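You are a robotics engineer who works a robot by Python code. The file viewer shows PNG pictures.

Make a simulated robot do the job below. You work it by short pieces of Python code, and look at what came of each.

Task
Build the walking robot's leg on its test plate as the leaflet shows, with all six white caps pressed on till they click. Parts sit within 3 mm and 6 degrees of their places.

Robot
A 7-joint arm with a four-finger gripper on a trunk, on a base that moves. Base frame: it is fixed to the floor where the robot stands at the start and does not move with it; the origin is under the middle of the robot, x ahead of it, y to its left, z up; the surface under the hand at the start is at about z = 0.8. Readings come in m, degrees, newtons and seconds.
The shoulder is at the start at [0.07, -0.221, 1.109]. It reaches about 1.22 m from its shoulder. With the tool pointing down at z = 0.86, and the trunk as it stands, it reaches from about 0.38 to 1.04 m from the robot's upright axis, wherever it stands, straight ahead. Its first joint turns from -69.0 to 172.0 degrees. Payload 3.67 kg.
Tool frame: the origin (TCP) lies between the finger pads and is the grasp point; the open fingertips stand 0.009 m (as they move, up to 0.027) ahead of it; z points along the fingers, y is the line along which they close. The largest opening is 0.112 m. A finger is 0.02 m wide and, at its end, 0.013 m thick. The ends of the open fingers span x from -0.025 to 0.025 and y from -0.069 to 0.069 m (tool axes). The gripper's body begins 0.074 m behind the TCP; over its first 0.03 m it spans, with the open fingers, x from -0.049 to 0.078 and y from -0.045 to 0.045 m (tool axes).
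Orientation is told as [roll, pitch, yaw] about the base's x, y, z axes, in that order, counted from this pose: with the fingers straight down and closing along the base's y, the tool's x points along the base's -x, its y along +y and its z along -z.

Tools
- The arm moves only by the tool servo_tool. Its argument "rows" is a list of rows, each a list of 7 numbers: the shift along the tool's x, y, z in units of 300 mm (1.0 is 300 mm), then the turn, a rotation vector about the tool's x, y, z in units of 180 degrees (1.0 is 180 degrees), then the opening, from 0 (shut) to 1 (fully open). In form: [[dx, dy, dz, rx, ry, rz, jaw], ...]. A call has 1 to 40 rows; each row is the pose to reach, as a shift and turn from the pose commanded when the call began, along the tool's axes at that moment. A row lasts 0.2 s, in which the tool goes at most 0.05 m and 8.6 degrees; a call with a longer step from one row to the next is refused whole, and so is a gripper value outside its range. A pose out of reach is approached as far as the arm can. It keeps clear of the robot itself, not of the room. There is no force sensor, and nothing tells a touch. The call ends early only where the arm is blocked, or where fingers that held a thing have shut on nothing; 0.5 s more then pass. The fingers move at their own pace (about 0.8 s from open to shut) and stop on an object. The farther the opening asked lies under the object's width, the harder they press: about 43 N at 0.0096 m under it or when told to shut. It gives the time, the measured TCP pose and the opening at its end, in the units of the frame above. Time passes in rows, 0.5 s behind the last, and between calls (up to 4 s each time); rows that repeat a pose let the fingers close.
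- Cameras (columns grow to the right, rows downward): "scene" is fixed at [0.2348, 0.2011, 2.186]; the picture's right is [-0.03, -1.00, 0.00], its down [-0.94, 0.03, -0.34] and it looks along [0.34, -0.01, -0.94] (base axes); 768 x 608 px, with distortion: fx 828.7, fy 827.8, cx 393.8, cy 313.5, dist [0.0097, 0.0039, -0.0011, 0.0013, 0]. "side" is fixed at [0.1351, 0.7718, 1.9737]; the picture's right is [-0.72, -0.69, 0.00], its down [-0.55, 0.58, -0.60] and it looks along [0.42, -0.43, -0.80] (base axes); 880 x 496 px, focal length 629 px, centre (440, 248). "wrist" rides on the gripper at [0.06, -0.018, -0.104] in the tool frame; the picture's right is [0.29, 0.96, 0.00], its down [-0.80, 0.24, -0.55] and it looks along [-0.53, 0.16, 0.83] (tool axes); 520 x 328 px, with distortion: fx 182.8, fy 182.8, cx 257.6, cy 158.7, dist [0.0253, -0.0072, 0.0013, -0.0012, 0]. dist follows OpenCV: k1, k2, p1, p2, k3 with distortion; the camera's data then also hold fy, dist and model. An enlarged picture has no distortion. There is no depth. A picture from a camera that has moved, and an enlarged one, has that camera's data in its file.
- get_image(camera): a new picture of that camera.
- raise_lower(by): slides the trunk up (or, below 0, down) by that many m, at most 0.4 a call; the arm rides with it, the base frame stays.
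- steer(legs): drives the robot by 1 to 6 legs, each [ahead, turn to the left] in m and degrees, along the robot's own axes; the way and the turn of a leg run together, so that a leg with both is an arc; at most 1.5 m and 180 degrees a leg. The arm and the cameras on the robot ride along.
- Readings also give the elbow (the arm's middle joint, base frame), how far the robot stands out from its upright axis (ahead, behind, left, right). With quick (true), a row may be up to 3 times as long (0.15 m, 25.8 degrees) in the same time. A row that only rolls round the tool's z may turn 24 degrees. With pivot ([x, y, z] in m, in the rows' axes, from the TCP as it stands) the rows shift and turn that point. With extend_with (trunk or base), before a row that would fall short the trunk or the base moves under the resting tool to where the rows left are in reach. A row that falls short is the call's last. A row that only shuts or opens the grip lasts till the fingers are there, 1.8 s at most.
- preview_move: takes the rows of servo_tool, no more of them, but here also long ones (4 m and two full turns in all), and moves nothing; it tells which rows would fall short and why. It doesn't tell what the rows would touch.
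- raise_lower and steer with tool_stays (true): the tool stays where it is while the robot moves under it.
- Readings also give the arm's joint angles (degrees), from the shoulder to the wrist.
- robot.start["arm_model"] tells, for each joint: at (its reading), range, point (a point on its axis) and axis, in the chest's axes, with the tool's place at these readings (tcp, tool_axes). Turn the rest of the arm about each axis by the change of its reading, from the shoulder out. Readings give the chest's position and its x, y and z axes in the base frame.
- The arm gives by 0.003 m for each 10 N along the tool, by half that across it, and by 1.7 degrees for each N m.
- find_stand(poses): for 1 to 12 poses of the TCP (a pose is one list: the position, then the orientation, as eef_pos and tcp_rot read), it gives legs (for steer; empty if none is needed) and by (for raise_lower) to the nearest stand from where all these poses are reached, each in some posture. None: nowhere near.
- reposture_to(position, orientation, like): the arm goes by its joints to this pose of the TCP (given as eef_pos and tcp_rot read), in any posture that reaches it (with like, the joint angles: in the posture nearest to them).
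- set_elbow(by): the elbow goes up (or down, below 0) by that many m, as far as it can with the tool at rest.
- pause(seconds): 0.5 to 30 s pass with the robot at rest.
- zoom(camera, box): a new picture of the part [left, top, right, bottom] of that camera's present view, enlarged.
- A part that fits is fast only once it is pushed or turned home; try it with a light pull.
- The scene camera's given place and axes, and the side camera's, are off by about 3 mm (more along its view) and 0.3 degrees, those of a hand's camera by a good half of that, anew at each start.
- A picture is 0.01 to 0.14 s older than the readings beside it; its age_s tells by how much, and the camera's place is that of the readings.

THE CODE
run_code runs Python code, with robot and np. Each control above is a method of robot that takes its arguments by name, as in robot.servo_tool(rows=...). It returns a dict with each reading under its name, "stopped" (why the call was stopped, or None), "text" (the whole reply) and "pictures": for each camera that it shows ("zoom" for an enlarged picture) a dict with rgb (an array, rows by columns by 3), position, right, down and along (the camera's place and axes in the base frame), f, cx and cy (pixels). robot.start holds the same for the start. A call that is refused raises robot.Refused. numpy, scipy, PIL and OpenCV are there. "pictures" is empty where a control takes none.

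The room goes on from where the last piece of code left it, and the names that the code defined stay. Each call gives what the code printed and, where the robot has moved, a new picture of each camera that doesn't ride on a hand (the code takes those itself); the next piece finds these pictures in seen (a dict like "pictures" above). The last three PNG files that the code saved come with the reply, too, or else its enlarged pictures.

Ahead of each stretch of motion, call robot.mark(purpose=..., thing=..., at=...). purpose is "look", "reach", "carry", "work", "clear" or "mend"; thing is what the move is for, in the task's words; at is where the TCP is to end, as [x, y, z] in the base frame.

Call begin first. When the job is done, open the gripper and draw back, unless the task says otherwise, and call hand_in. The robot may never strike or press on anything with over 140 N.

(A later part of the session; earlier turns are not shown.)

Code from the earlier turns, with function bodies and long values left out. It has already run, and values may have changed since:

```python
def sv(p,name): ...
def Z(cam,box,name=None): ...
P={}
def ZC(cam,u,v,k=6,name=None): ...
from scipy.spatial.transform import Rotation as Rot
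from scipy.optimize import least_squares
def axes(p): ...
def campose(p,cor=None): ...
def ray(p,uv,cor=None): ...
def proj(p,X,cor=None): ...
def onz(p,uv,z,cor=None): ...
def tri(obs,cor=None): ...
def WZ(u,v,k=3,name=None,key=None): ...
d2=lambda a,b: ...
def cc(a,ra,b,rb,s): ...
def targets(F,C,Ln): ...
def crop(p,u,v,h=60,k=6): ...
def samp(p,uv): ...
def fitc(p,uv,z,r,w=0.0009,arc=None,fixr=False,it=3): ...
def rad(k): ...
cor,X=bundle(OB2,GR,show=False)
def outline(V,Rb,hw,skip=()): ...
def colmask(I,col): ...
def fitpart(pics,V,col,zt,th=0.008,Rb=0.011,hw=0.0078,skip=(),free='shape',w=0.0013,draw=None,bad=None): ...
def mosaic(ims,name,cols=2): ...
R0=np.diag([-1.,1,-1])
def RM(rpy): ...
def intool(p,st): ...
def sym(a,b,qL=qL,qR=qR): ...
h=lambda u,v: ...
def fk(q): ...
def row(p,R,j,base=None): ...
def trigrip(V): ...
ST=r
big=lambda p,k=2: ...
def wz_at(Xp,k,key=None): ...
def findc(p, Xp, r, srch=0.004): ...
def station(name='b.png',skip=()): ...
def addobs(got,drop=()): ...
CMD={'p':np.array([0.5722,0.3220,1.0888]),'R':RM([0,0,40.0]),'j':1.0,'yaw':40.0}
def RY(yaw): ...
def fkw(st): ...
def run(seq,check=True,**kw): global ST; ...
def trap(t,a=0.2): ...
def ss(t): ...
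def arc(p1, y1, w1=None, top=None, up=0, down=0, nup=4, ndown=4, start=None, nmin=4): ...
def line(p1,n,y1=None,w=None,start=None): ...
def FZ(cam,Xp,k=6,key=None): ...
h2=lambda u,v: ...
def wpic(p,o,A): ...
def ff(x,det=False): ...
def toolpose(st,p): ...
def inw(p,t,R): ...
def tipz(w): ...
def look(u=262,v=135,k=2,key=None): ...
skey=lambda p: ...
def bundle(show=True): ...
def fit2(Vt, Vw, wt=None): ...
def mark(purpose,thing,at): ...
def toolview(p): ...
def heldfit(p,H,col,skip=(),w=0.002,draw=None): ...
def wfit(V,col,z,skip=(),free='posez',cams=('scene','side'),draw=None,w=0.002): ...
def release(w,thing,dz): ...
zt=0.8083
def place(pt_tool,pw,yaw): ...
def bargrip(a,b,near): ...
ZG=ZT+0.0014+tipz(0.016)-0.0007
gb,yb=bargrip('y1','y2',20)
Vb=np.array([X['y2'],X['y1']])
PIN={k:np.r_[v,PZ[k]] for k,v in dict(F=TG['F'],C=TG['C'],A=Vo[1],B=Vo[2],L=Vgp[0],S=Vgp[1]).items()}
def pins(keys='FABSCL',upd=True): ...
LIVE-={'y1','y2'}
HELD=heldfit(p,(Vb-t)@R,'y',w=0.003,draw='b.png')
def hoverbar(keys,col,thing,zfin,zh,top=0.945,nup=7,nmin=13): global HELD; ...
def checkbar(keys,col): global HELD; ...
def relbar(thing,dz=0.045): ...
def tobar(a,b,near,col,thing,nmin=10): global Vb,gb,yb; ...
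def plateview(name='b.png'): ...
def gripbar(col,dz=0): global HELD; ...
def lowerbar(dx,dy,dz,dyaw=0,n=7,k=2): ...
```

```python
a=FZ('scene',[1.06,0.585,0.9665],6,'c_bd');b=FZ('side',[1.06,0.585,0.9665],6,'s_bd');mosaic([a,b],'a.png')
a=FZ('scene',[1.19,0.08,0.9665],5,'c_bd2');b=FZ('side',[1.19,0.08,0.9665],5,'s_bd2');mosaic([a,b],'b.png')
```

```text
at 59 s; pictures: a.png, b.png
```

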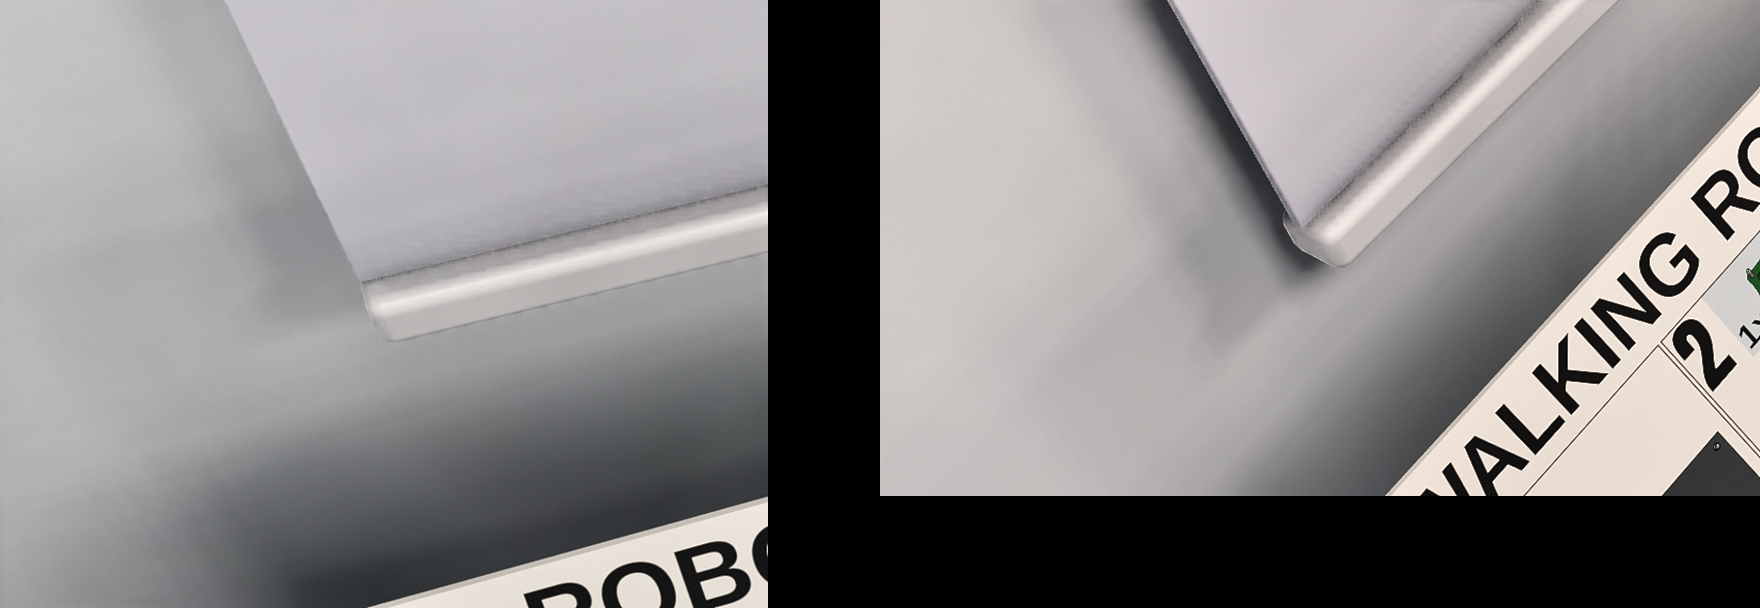

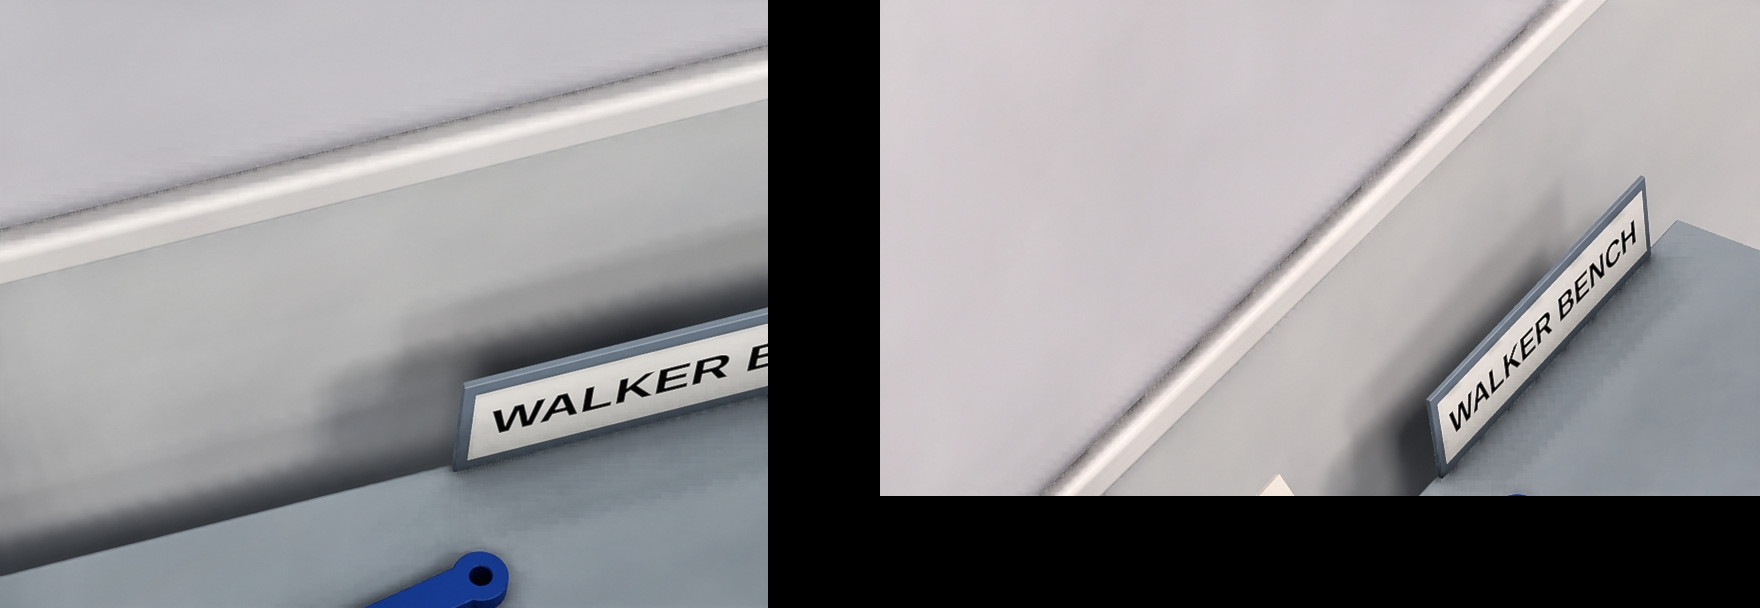

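```python
Q,e=tri([('c_bd',(390,340)),('s_bd',(1340-880,266))]);Q2=onz(P['c_bd2'],(767,100),Q[2]);print(Q,e,Q2)
u=(Q2-Q)[:2];u/=np.linalg.norm(u);n=np.array([-u[1],u[0]]);c,y_=bargrip('b1a','b1b',-60)
print('ledge dist',(Q[:2]-c)@n,np.degrees(np.arctan2(n[1],n[0])),c,y_)
S_,e=tri([('c_bd2',(464,385)),('s_bd2',(1430-880,400))]);print('sign',S_,(S_[:2]-c)@n)
```

```text
[1.053  0.583  0.9607] [np.float64(0.0006318504449898753), np.float64(0.0006318504449901362)] [ 1.2142 -0.0598  0.9607]
ledge dist 0.07698696831084699 14.080744852704626 [1.1018 0.072 ] -64.7388204403357
sign [1.1713 0.043  0.8556] 0.06037675088807041
at 59 s; pictures: none, as the robot has not moved
```

```python
relbar('blue bar');tobar('b1a','b1b',-60,'b','second blue bar',nmin=16)
pins();V_,z_=wfit([PIN['F'],PIN['L']],'b',0.871);plateview()
mosaic([FZ('scene',CMD['p']+[0,0,0.07],4),FZ('side',CMD['p']+[0,0,0.07],4)],'c.png')
```

```text
t 60.8 rows 7 cmd [0.6925 0.1717 0.9357] -48.68 err mm [-0.3  1.5  0.5] rot [-0.1, 0.1, -48.7] w 0.0324 
   fk [-0.1  0.8  1.5] [ -0.08   0.02 -48.63] q [151.2, 10.8, -3.4, 117.7, -14.2, -33.5, 92.2] chest [0.0009, -0.0003, 1.1101]
t 65.2 rows 16 cmd [1.1018 0.072  0.855 ] -64.74 err mm [-1.  -0.5 -0.2] rot [0.0, -0.1, -65.0] w 0.0324 
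   fk [-0.5  0.3  2.6] [ -0.02  -0.24 -64.87] q [116.9, 28.7, -4.3, 53.4, -10.2, -60.6, 82.0] chest [0.0011, -0.0004, 1.1101]
   pose err [-0.65  0.05  1.1 ] [ -0.03  -0.21 -64.92]
   in tool [[39.93, 1.19, 49.07], [-38.73, 1.4, 49.07]] 0.072 [75]
[[ 0.343   0.9895 -1.4161]
 [ 0.3042  0.9723 -1.1347]]
F tri [ 0.1  -0.02] 0.88 [([0.12, -0.01], np.True_), ([0.08, -0.01], np.True_)]
A tri [0.6  0.27] 0.88 [([0.58, 0.27], np.True_), ([0.6, 0.29], np.True_)]
B tri [-0.14  0.9 ] 0.88 [([-0.12, 0.9], np.True_), ([-0.13, 0.88], np.True_)]
S tri [-0.1   0.28] 0.8799 [([-0.14, 0.28], np.True_), ([-0.13, 0.34], np.True_)]
C [([0.25, 0.15], np.False_), ([-0.04, 0.09], np.True_)]
L tri [-0.09 -0.88] 0.8891 [([-0.14, -0.9], np.True_), ([-0.01, -0.89], np.True_)]
{'AC': np.float64(99.4), 'FL': np.float64(79.32), 'BS': np.float64(79.25), 'CL': np.float64(125.86)}
   fixed cams fit b z 0.871 0.088 [97, 73]
at 65 s; pictures: scene, side, a.png, b.png, c.png
```

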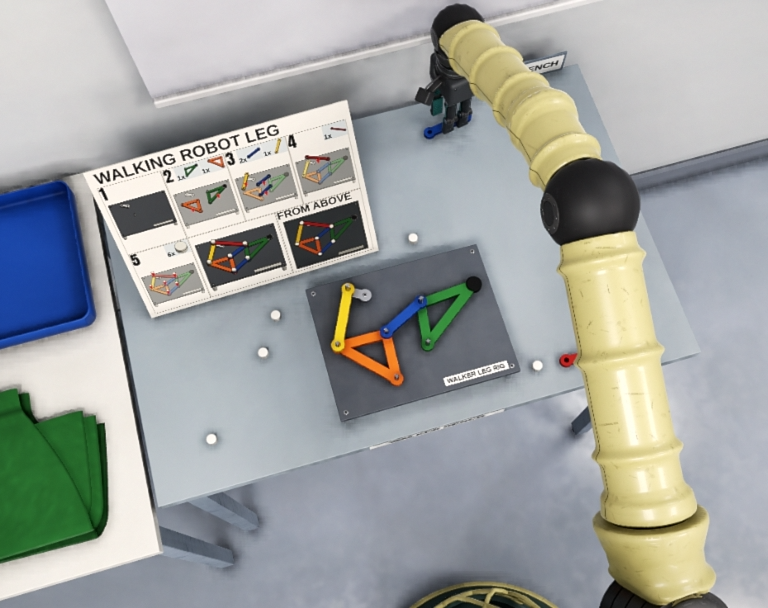

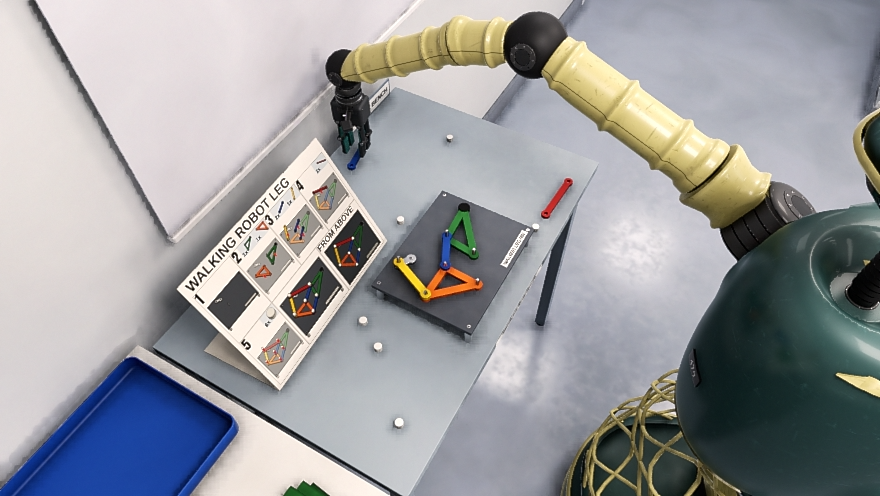

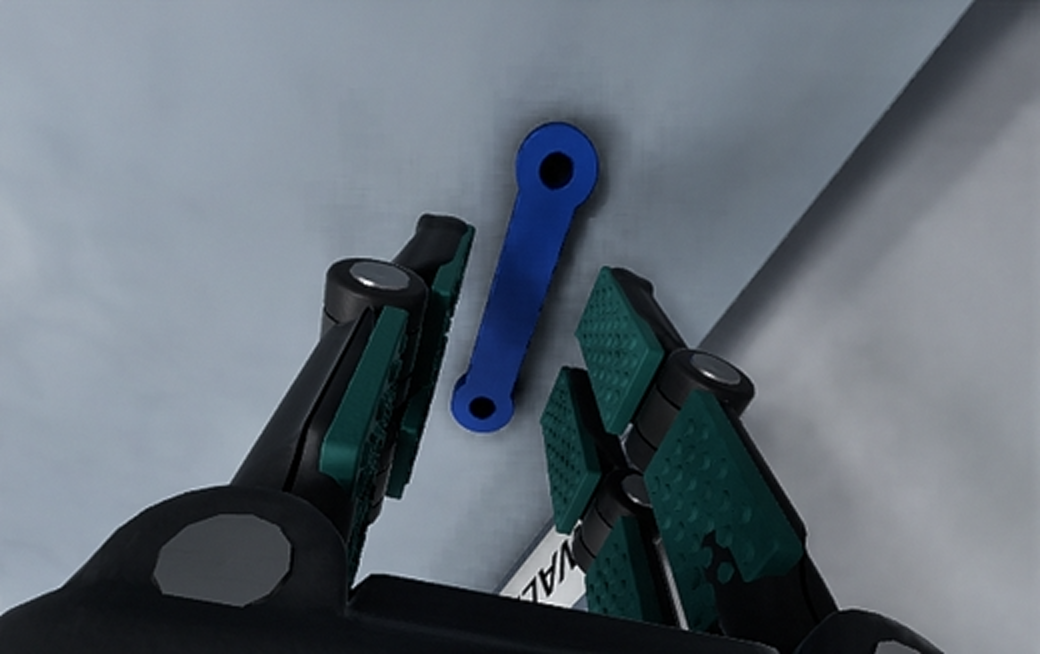

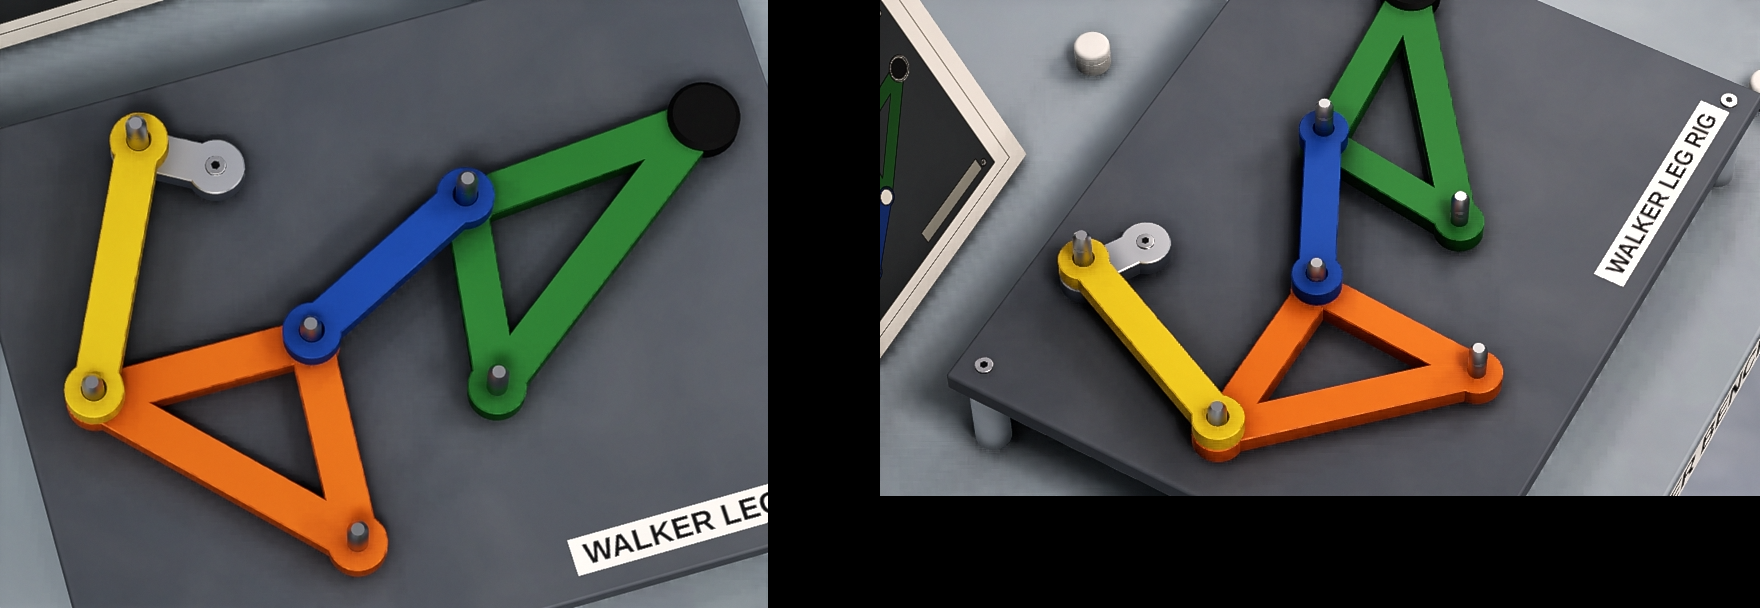

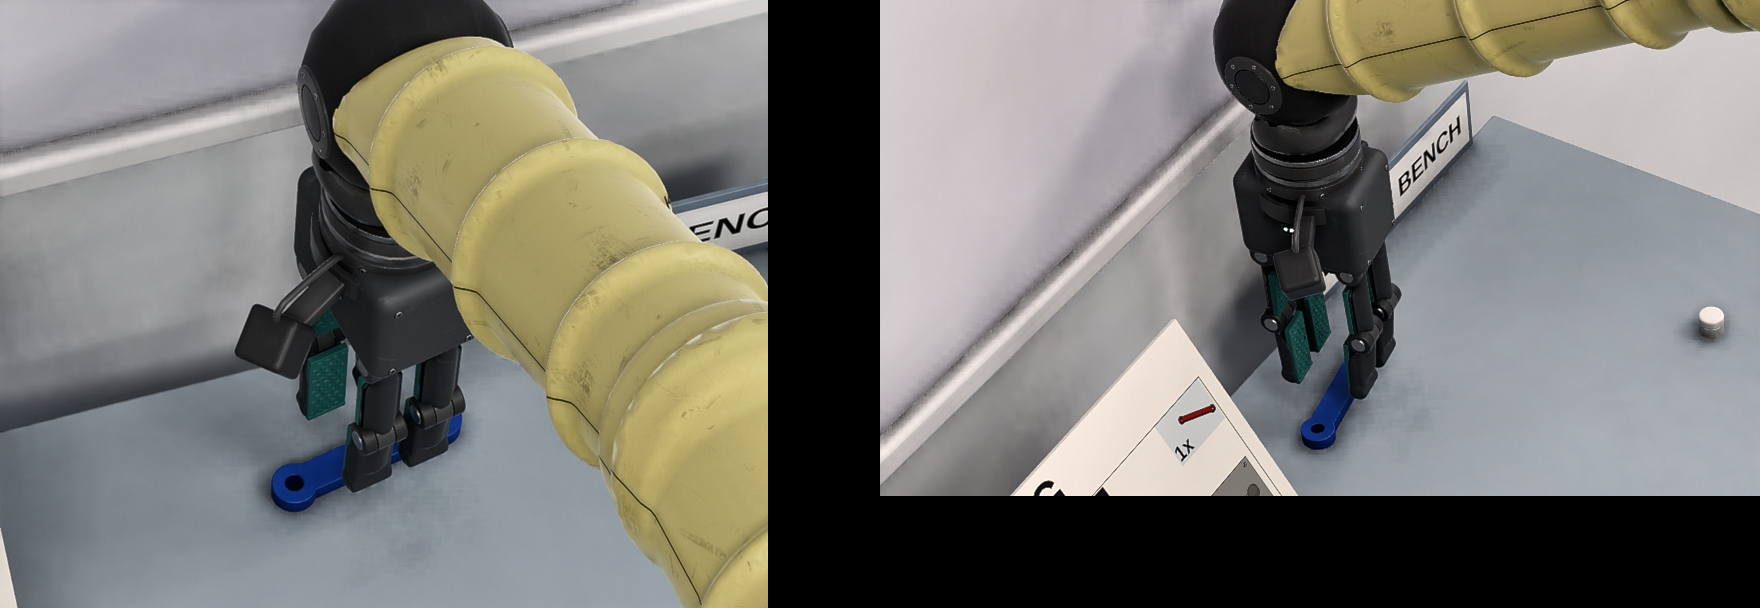

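```python
gb=gb+[0.0006,0.0007]
gripbar('b',-0.0014)
V_,z_,tb=hoverbar('BS','b','second blue bar',0.871,0.9145,nmin=17)
```

```text
t 67.3 rows 4 cmd [1.1024 0.0727 0.8267] -64.74 err mm [-1.   0.   1.7] rot [-0.1, 0.0, -65.0] w 0.0165 
   fk [-0.2  0.4  2.6] [ -0.08  -0.13 -64.83] q [114.5, 28.8, -3.8, 52.6, -9.5, -59.3, 81.6] chest [0.0012, -0.0004, 1.1102]
   pose err [-0.68  0.1   1.53] [ -0.12  -0.08 -64.9 ]
   in tool [[39.64, 0.15, 20.28], [-39.02, 0.15, 20.28]] 0.074 [48]
t 72.1 rows 19 cmd [0.6164 0.1596 0.9145] -42.8 err mm [-0.3 -0.8  1.3] rot [-0.2, -0.1, -43.1] w 0.016 
   fk [-0.7 -0.   1.9] [ -0.16  -0.07 -43.11] q [153.3, 8.2, -1.8, 127.6, -15.1, -26.2, 91.3] chest [0.0007, -0.0002, 1.1103]
   pose err [-0.14 -0.29  1.23] [ -0.17  -0.1  -43.11]
   in tool [[39.61, 0.25, 20.35], [-39.05, -0.39, 20.35]] 0.083 [54]
wrist [[0.29, -0.35], [-0.87, -0.73]] [0.8953 0.8954]
   fixed cams fit b z 0.8961 0.126 [5, 56]
fixed [[-0.87, 0.03], [-1.91, -0.22]]
at 72 s; pictures: scene, side, c.png, a.png
```

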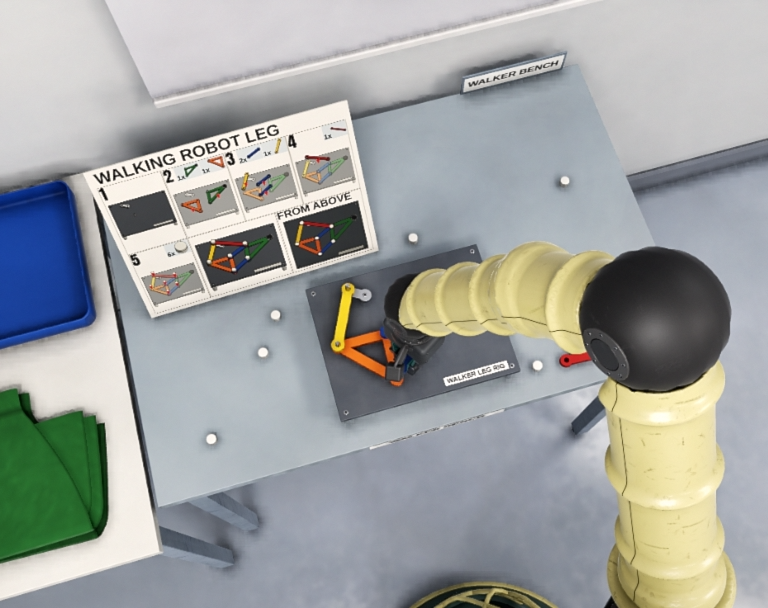

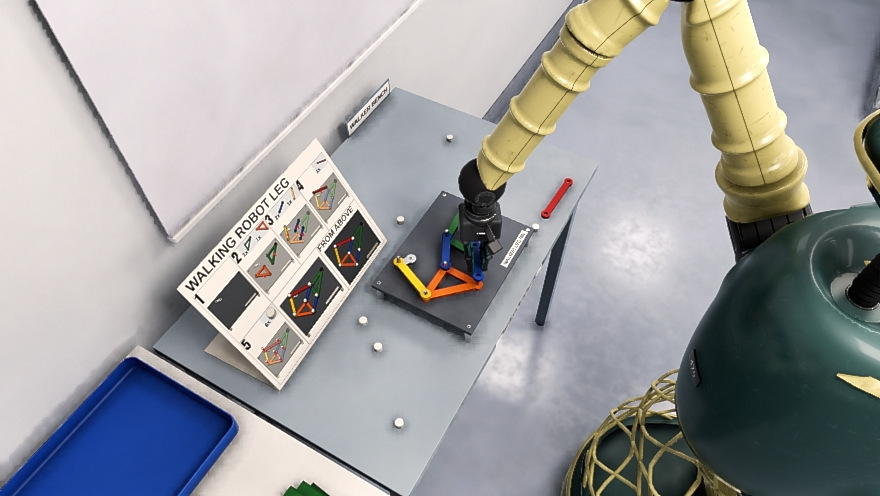

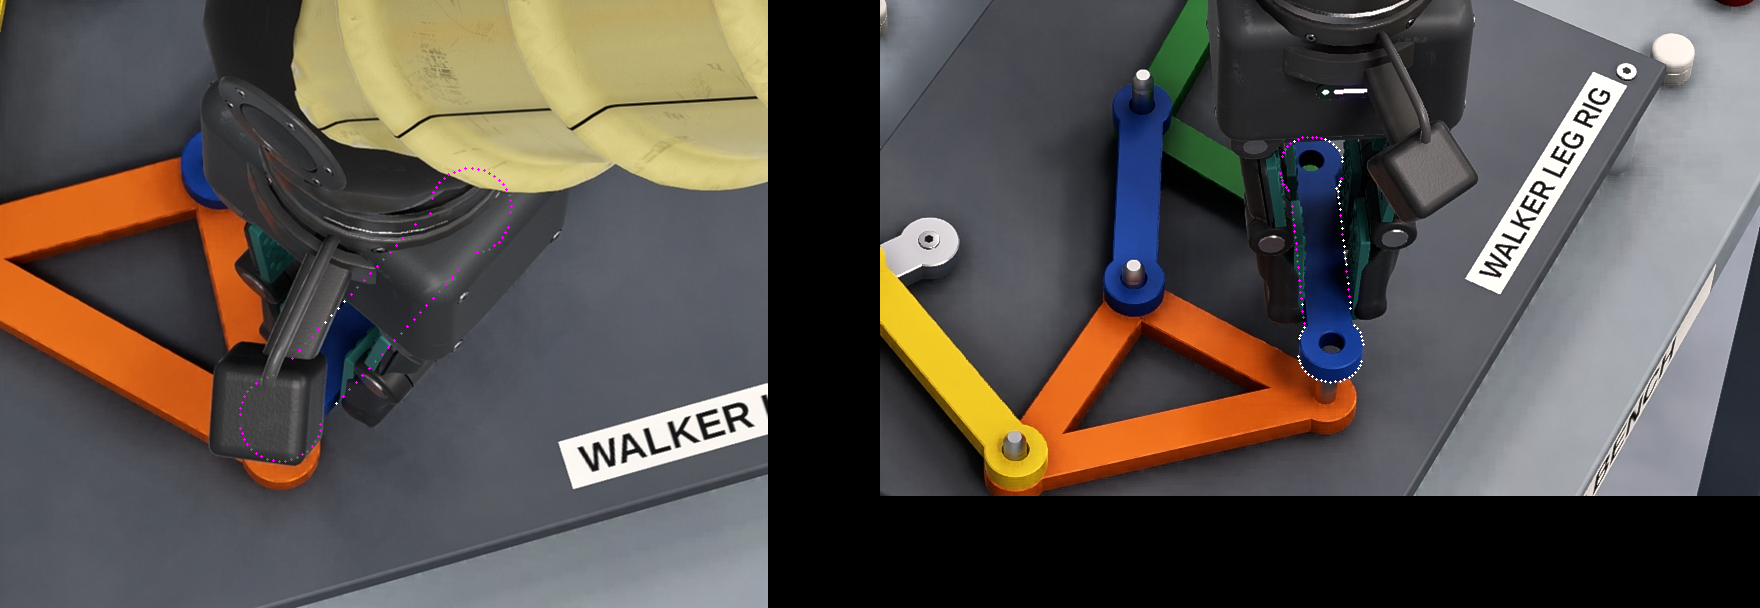

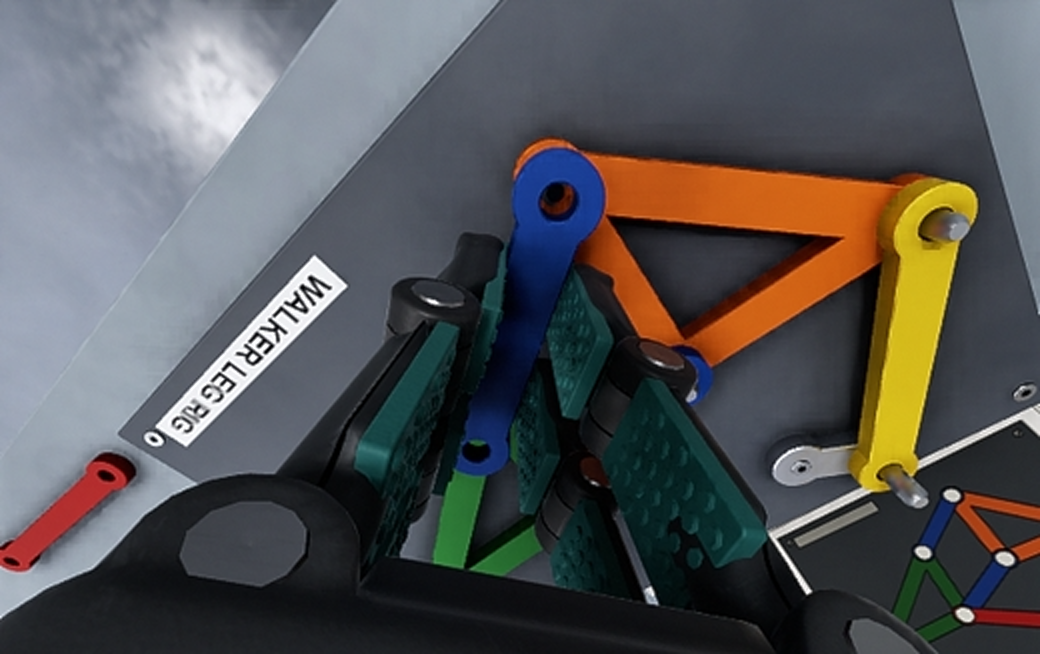

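```python
CAPPED=set()
def pnp(keys='FABSCL',extra=(),verbose=True):
    full=WZ(260,164,1,None,'wfull');t,R=toolpose(ST,full);ob=[]
    for k,Q,r in [(k,PIN[k],0.0024) for k in keys if k not in CAPPED]+[(k,X[k],0.0038) for k in('sTL','sTR','sBL','sBR')]:
        o,A=campose(full);q=(Q-o)@A;uv=proj(full,Q);v=o-Q
        if q[2]<0.02 or not(8<uv[0]<512 and 6<uv[1]<250) or v[2]/np.linalg.norm(v)<0.5: continue
        pz=wz_at(Q,float(np.clip(q[2]*26,3,6)));uv,rr,e,ok=findc(inw(pz,t,R),Q,r,0.003)
        if abs(rr-r)<0.0002 and e<0.07 and ok>0.8: ob.append((k,Q,pz,uv))
    def T(x): return t+x[:3],Rot.from_rotvec(x[3:]).as_matrix()@R
    def f(x):
        t1,R1=T(x);r=[(onz(inw(pz,t1,R1),uv,Q[2])-Q)[:2]/0.00015 for k,Q,pz,uv in ob]
        for Ht,pic,uv in extra:
            Q=t1+R1@Ht;r.append((onz(pic,uv,Q[2])-Q)[:2]/0.0002)
        return np.concatenate(r+[x[:3]/0.0007,x[3:]/np.radians(0.07)])
    s=least_squares(f,np.zeros(6),x_scale=1e-3,loss='soft_l1');t1,R1=T(s.x)
    if verbose: print('   pnp',[o[0] for o in ob],'res',np.round(s.fun[:-6]*0.15,2),'tool-cmd',np.round((t1-CMD['p'])*1000,2),np.round(Rot.from_matrix(R1@R0).as_euler('xyz',degrees=True),2))
    return t1,R1
q=FZ('side',np.r_[tb.mean(0),0.8955],6);ex=[]
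for Ht,v in zip(HELD,V_):
    uv,rr,e,ok=findc(q,np.r_[v,0.8955],0.0044,0.002);print(rr,e,ok);ex.append((Ht+[0,0,0.0002],q,uv))
for e_ in([],ex):
    t,R=pnp('ACFL',e_);Vw=HELD@R.T+t;print((Vw[:,:2]-tb)*1000,Vw[:,2])
print('side',np.array([onz(q,uv,Vw[0,2]-0.0002)[:2] for _,_,uv in ex])*1000-tb*1000)
mosaic([q],'a.png')
```

```text
0.0044380785365259814 0.03676570430822569 1.0
0.0046767635195544425 0.05319994764162519 1.0
   pnp ['A', 'C', 'F', 'sBR'] res [-0.12 -0.04  0.04 -0.07  0.11  0.12 -0.   -0.  ] tool-cmd [-1.11 -0.12  1.02] [ -0.16  -0.07 -43.11]
[[-0.6822 -0.1724]
 [-1.8384 -0.5486]] [0.8951 0.8952]
   pnp ['A', 'C', 'sBR'] res [-0.02 -0.02  0.13 -0.1   0.1  -0.07  0.04 -0.17  0.67 -0.17] tool-cmd [-1.01 -0.26  1.11] [ -0.17  -0.   -43.08]
[[-0.6162 -0.308 ]
 [-1.7479 -0.6586]] [0.8953 0.8953]
side [[-0.5615 -0.5412]
 [-0.8492 -0.8855]]
at 72 s; pictures: a.png
```

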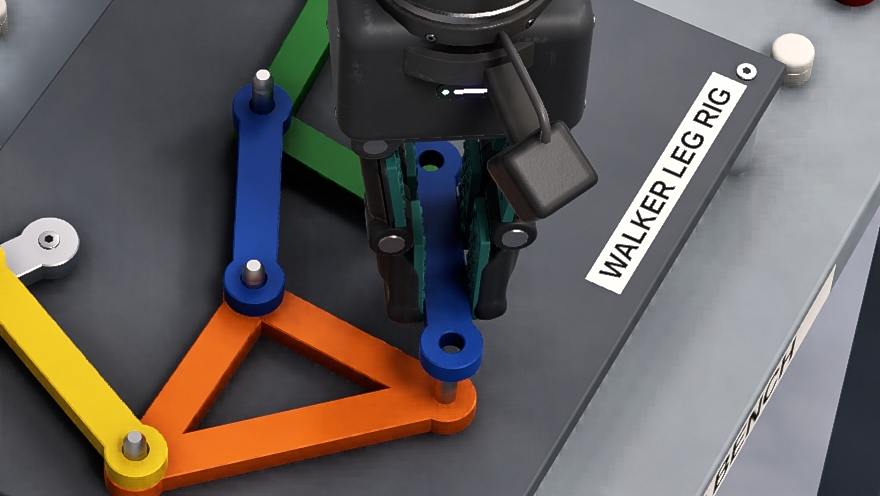

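```python
lowerbar(0.00065,0.00045,-0.0249,0.35,n=6)
V_,z_,tb=checkbar('BS','b');t,R=pnp('ACFL');print((HELD@R.T+t)[:,2])
```

```text
t 73.6 rows 6 cmd [0.6171 0.1601 0.8896] -42.45 err mm [-0.5 -0.2  1.4] rot [-0.2, -0.2, -42.6] w 0.016 
   fk [0.  0.3 2.8] [ -0.11  -0.09 -42.66] q [150.5, 7.9, -2.0, 127.5, -15.2, -23.4, 90.9] chest [0.0005, -0.0002, 1.1104]
   pose err [-0.18  0.23  1.85] [ -0.14  -0.17 -42.63]
   in tool [[39.54, 0.32, 20.38], [-39.12, 0.02, 20.38]] 0.096 [50]
wrist [[0.8, 0.38], [0.32, 0.73]] [0.871  0.8712]
   fixed cams fit b z 0.872 0.117 [3, 51]
fixed [[0.05, 0.22], [-0.24, 0.77]]
   pnp ['A', 'sBR'] res [-0.01  0.02  0.01 -0.  ] tool-cmd [-0.31 -0.07  1.33] [ -0.14  -0.16 -42.65]
[0.8704 0.8707]
at 74 s; pictures: scene, side, c.png, a.png
```

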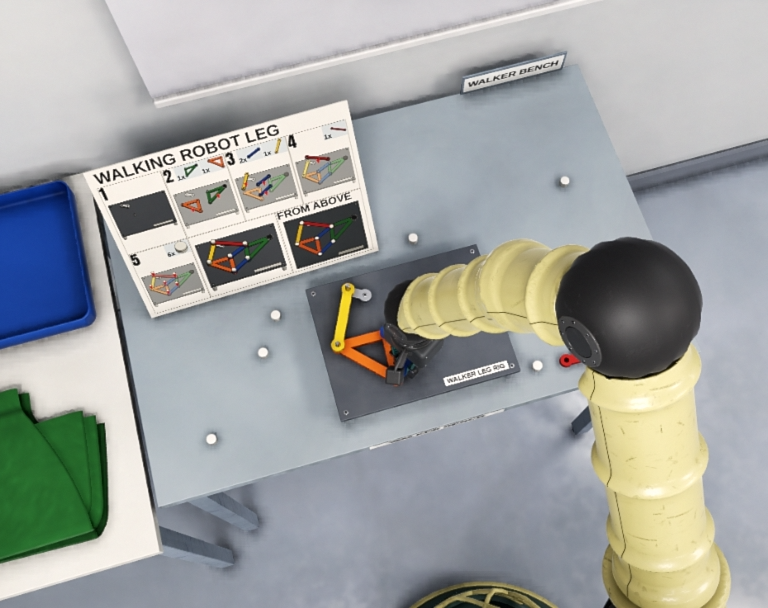

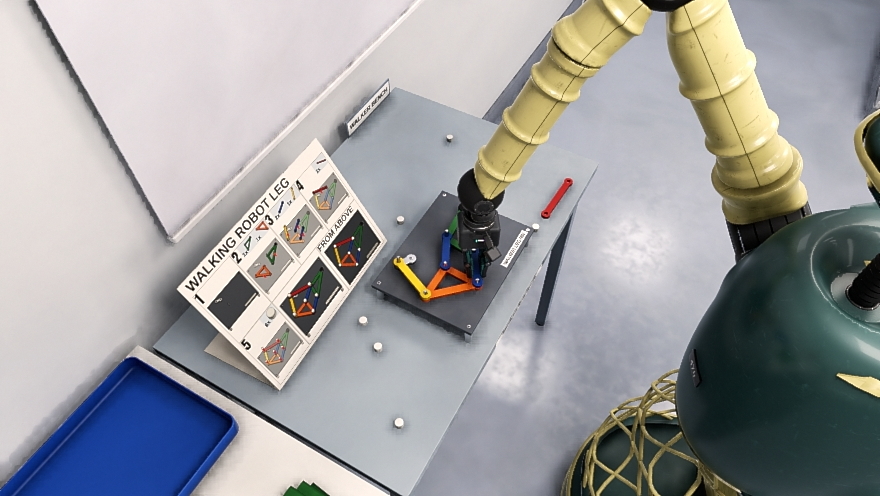

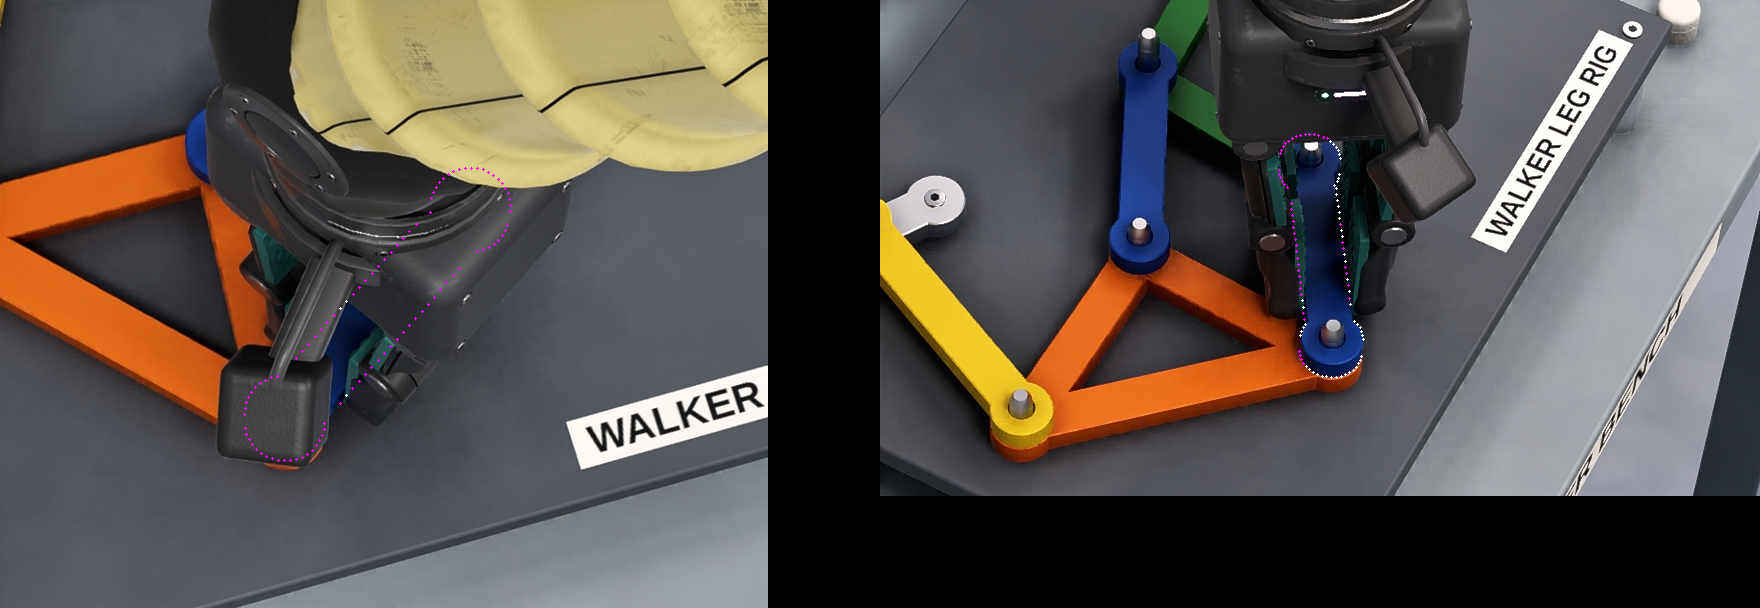

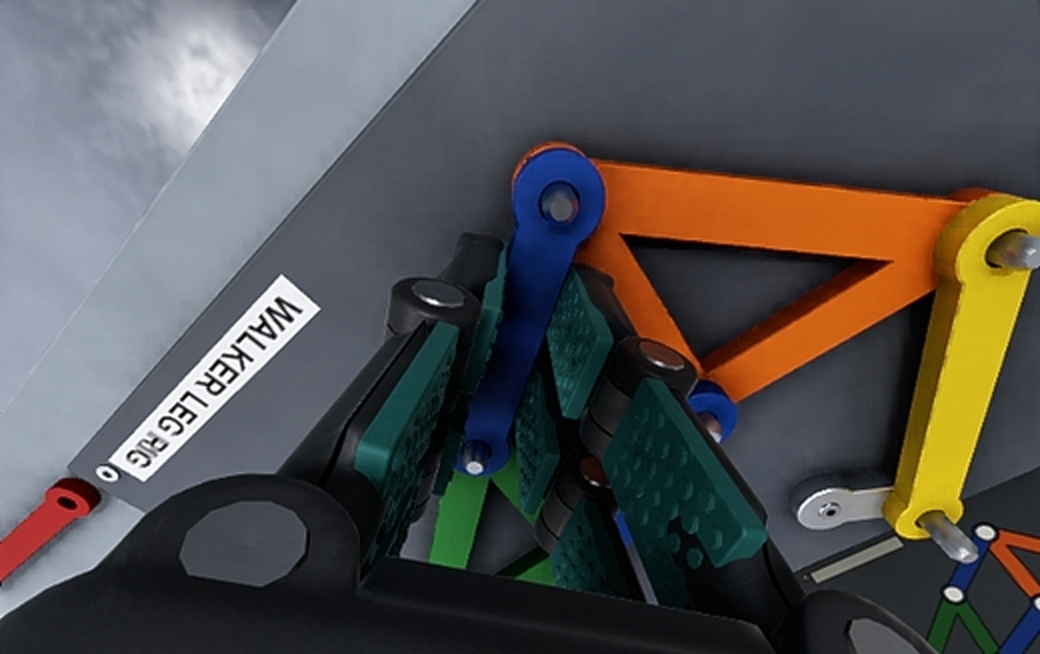

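```python
relbar('second blue bar');tobar('r1','r2',-80,'r','red bar',nmin=13)
pins();V_,z_=wfit([PIN['B'],PIN['S']],'b',0.871);plateview()
```

```text
t 75.5 rows 7 cmd [0.6171 0.1601 0.9346] -42.45 err mm [ 0.8 -0.2  0.9] rot [-0.2, -0.2, -42.6] w 0.0321 
   fk [0.3 0.  1.7] [ -0.16  -0.06 -42.61] q [155.4, 8.8, -1.5, 127.2, -15.6, -28.8, 91.2] chest [0.0007, -0.0, 1.1101]
t 78.5 rows 13 cmd [ 0.6371 -0.1687  0.855 ] -78.91 err mm [-0.5 -1.2 -1.4] rot [-0.2, -0.2, -78.9] w 0.0321 
   fk [-1.2 -0.4  0.8] [ -0.24  -0.1  -78.8 ] q [159.6, 24.2, -40.2, 136.0, -17.5, -13.8, 90.0] chest [0.0006, -0.0007, 1.1099]
   pose err [-0.98 -0.85 -0.26] [ -0.23  -0.15 -78.87]
   in tool [[62.86, 2.28, 47.38], [-61.82, 2.0, 47.38]] 0.094 [100]
[[ 0.9478 -0.0603 -1.116 ]
 [ 0.7611 -0.0959 -0.7938]]
F tri [ 0.1  -0.02] 0.88 [([0.12, -0.01], np.True_), ([0.08, -0.02], np.True_)]
A tri [1.07 0.38] 0.8801 [([1.09, 0.38], np.True_), ([1.1, 0.34], np.True_)]
B tri [0.38 0.98] 0.8798 [([0.3, 0.97], np.True_), ([0.32, 1.09], np.True_)]
S tri [-0.05  0.74] 0.88 [([-0.06, 0.74], np.True_), ([-0.02, 0.73], np.True_)]
C [([0.26, 0.08], np.False_), ([-0.03, 0.07], np.True_)]
L tri [ 0.03 -0.7 ] 0.8892 [([0.02, -0.71], np.True_), ([0.11, -0.73], np.True_)]
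{'AC': np.float64(98.98), 'FL': np.float64(79.27), 'BS': np.float64(78.64), 'CL': np.float64(125.63)}
   fixed cams fit b z 0.8707 0.076 [77, 76]
at 79 s; pictures: scene, side, a.png, b.png
```

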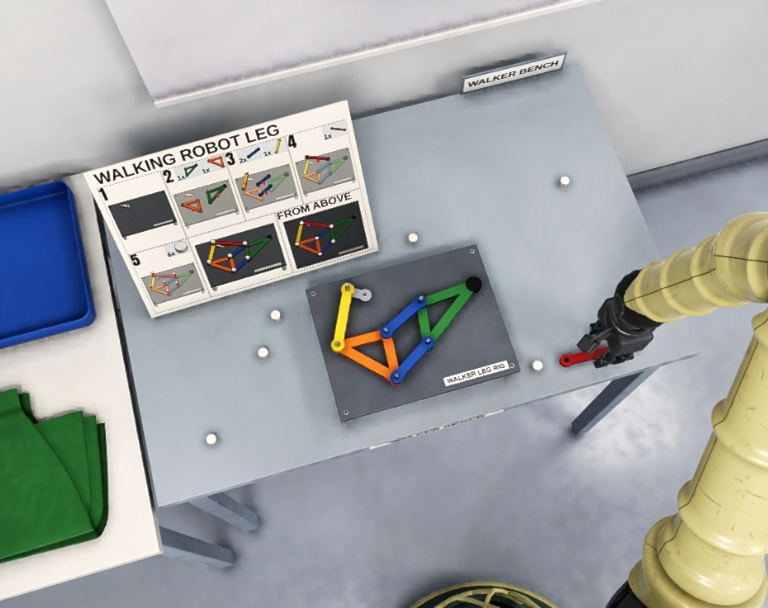

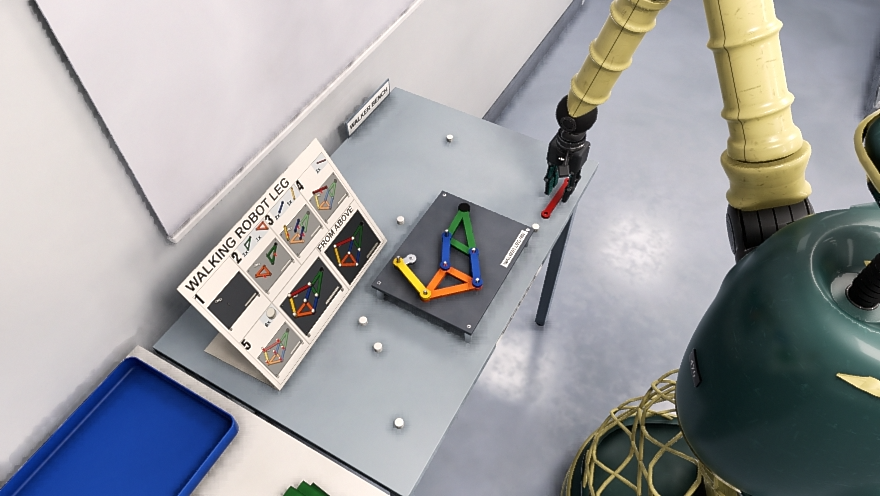

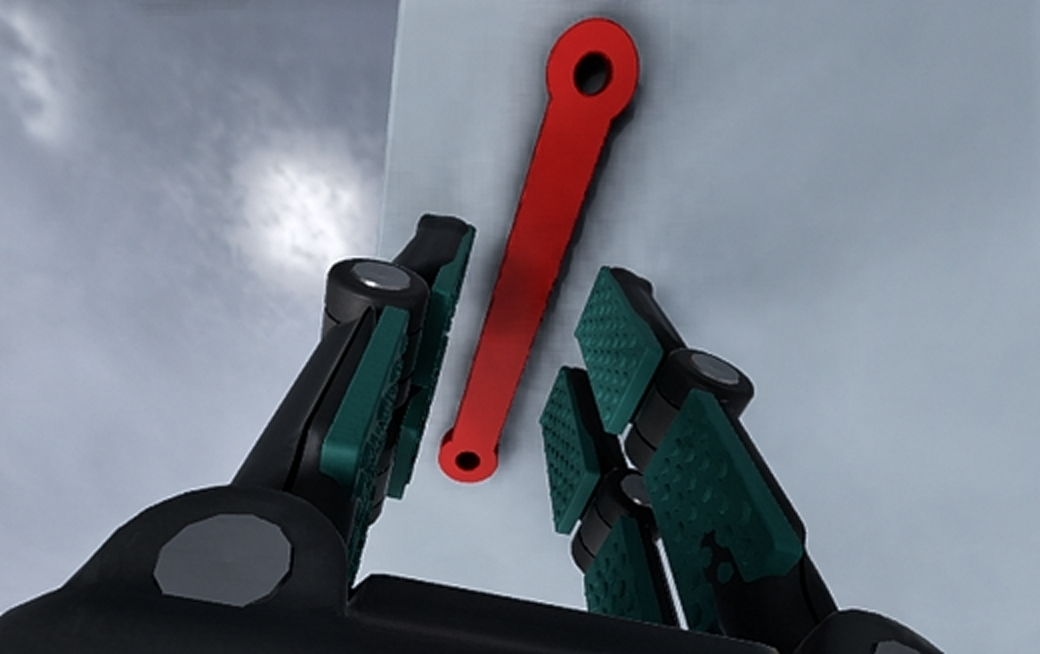

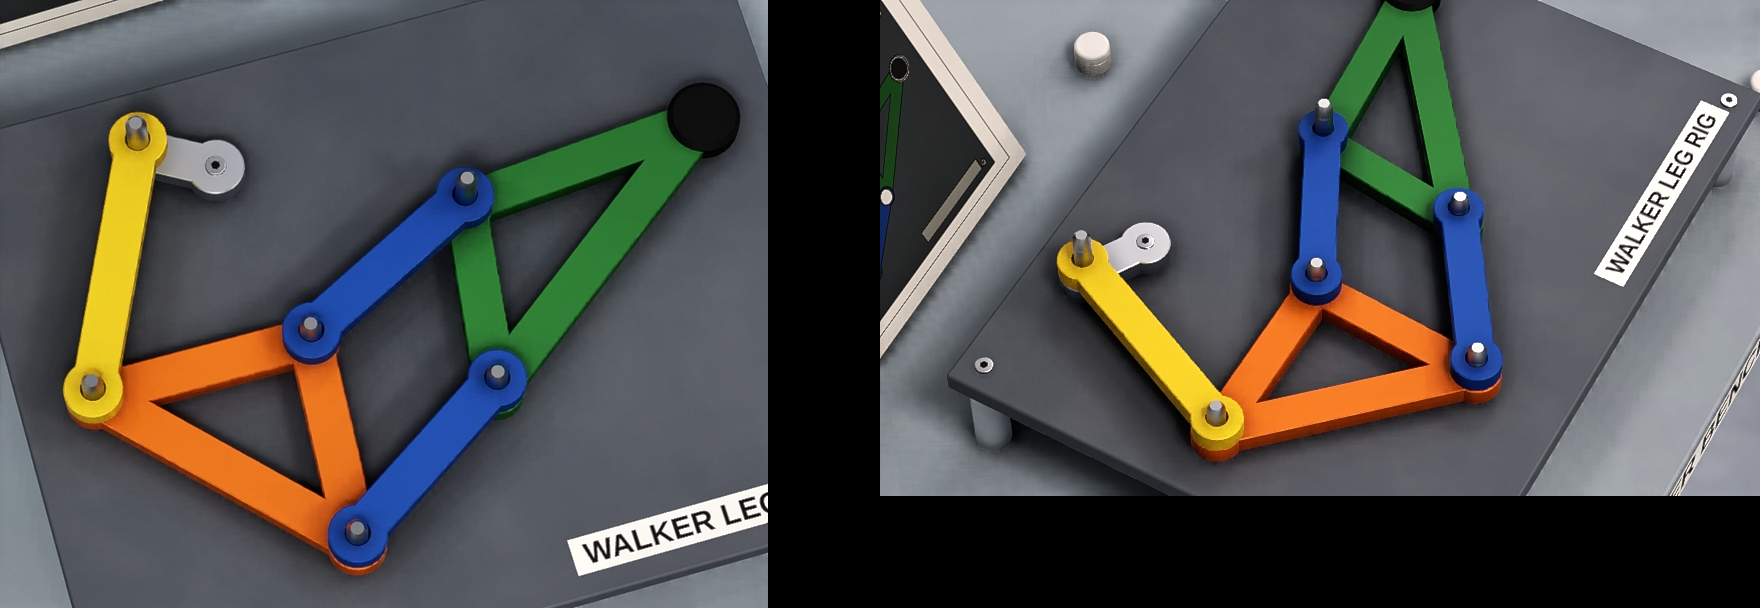

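```python
gb=gb+[0.0012,0.0005]
gripbar('r',-0.0007)
V_,z_,tb=hoverbar('CL','r','red bar',0.880,0.9235,nup=6,nmin=17)
t,R=pnp('ABSF');Vw=HELD@R.T+t;print((Vw[:,:2]-tb)*1000,Vw[:,2])
```

```text
t 80.0 rows 4 cmd [ 0.6383 -0.1682  0.8274] -78.91 err mm [-0.1 -1.3  0.1] rot [-0.3, -0.2, -78.9] w 0.016 
   fk [-0.9 -0.8  1.5] [ -0.25  -0.21 -78.85] q [155.9, 25.8, -39.3, 135.5, -17.1, -10.5, 89.8] chest [0.0008, -0.0004, 1.1098]
   pose err [-0.98 -1.23  0.75] [ -0.3   -0.18 -78.88]
   in tool [[62.46, 0.29, 20.19], [-62.22, -0.11, 20.19]] 0.073 [78]
t 84.0 rows 17 cmd [0.7311 0.2033 0.9235] -101.66 err mm [0.5 1.1 0.4] rot [-0.2, 0.1, -101.5] w 0.016 
   fk [0.7 0.5 1.6] [  -0.15    0.14 -101.43] q [145.3, 0.4, -10.3, 110.7, 9.9, -35.4, 124.5] chest [0.0008, -0.0002, 1.1101]
   pose err [0.29 0.81 0.82] [  -0.19    0.1  -101.47]
   in tool [[62.36, 0.26, 20.13], [-62.32, -0.11, 20.13]] 0.068 [75]
wrist [[-0.12, 0.34], [0.52, 1.18]] [0.9043 0.9041]
   fixed cams fit r z 0.9046 0.054 [62, 78]
fixed [[-0.7, -0.86], [-0.2, 0.01]]
   pnp ['B', 'S', 'F'] res [-0.01  0.11 -0.01 -0.09  0.04  0.02] tool-cmd [-0.41 -0.28  0.57] [  -0.2     0.11 -101.44]
[[-0.8606 -0.7381]
 [-0.1554  0.0877]] [0.9041 0.9038]
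at 84 s; pictures: scene, side, c.png, a.png
```

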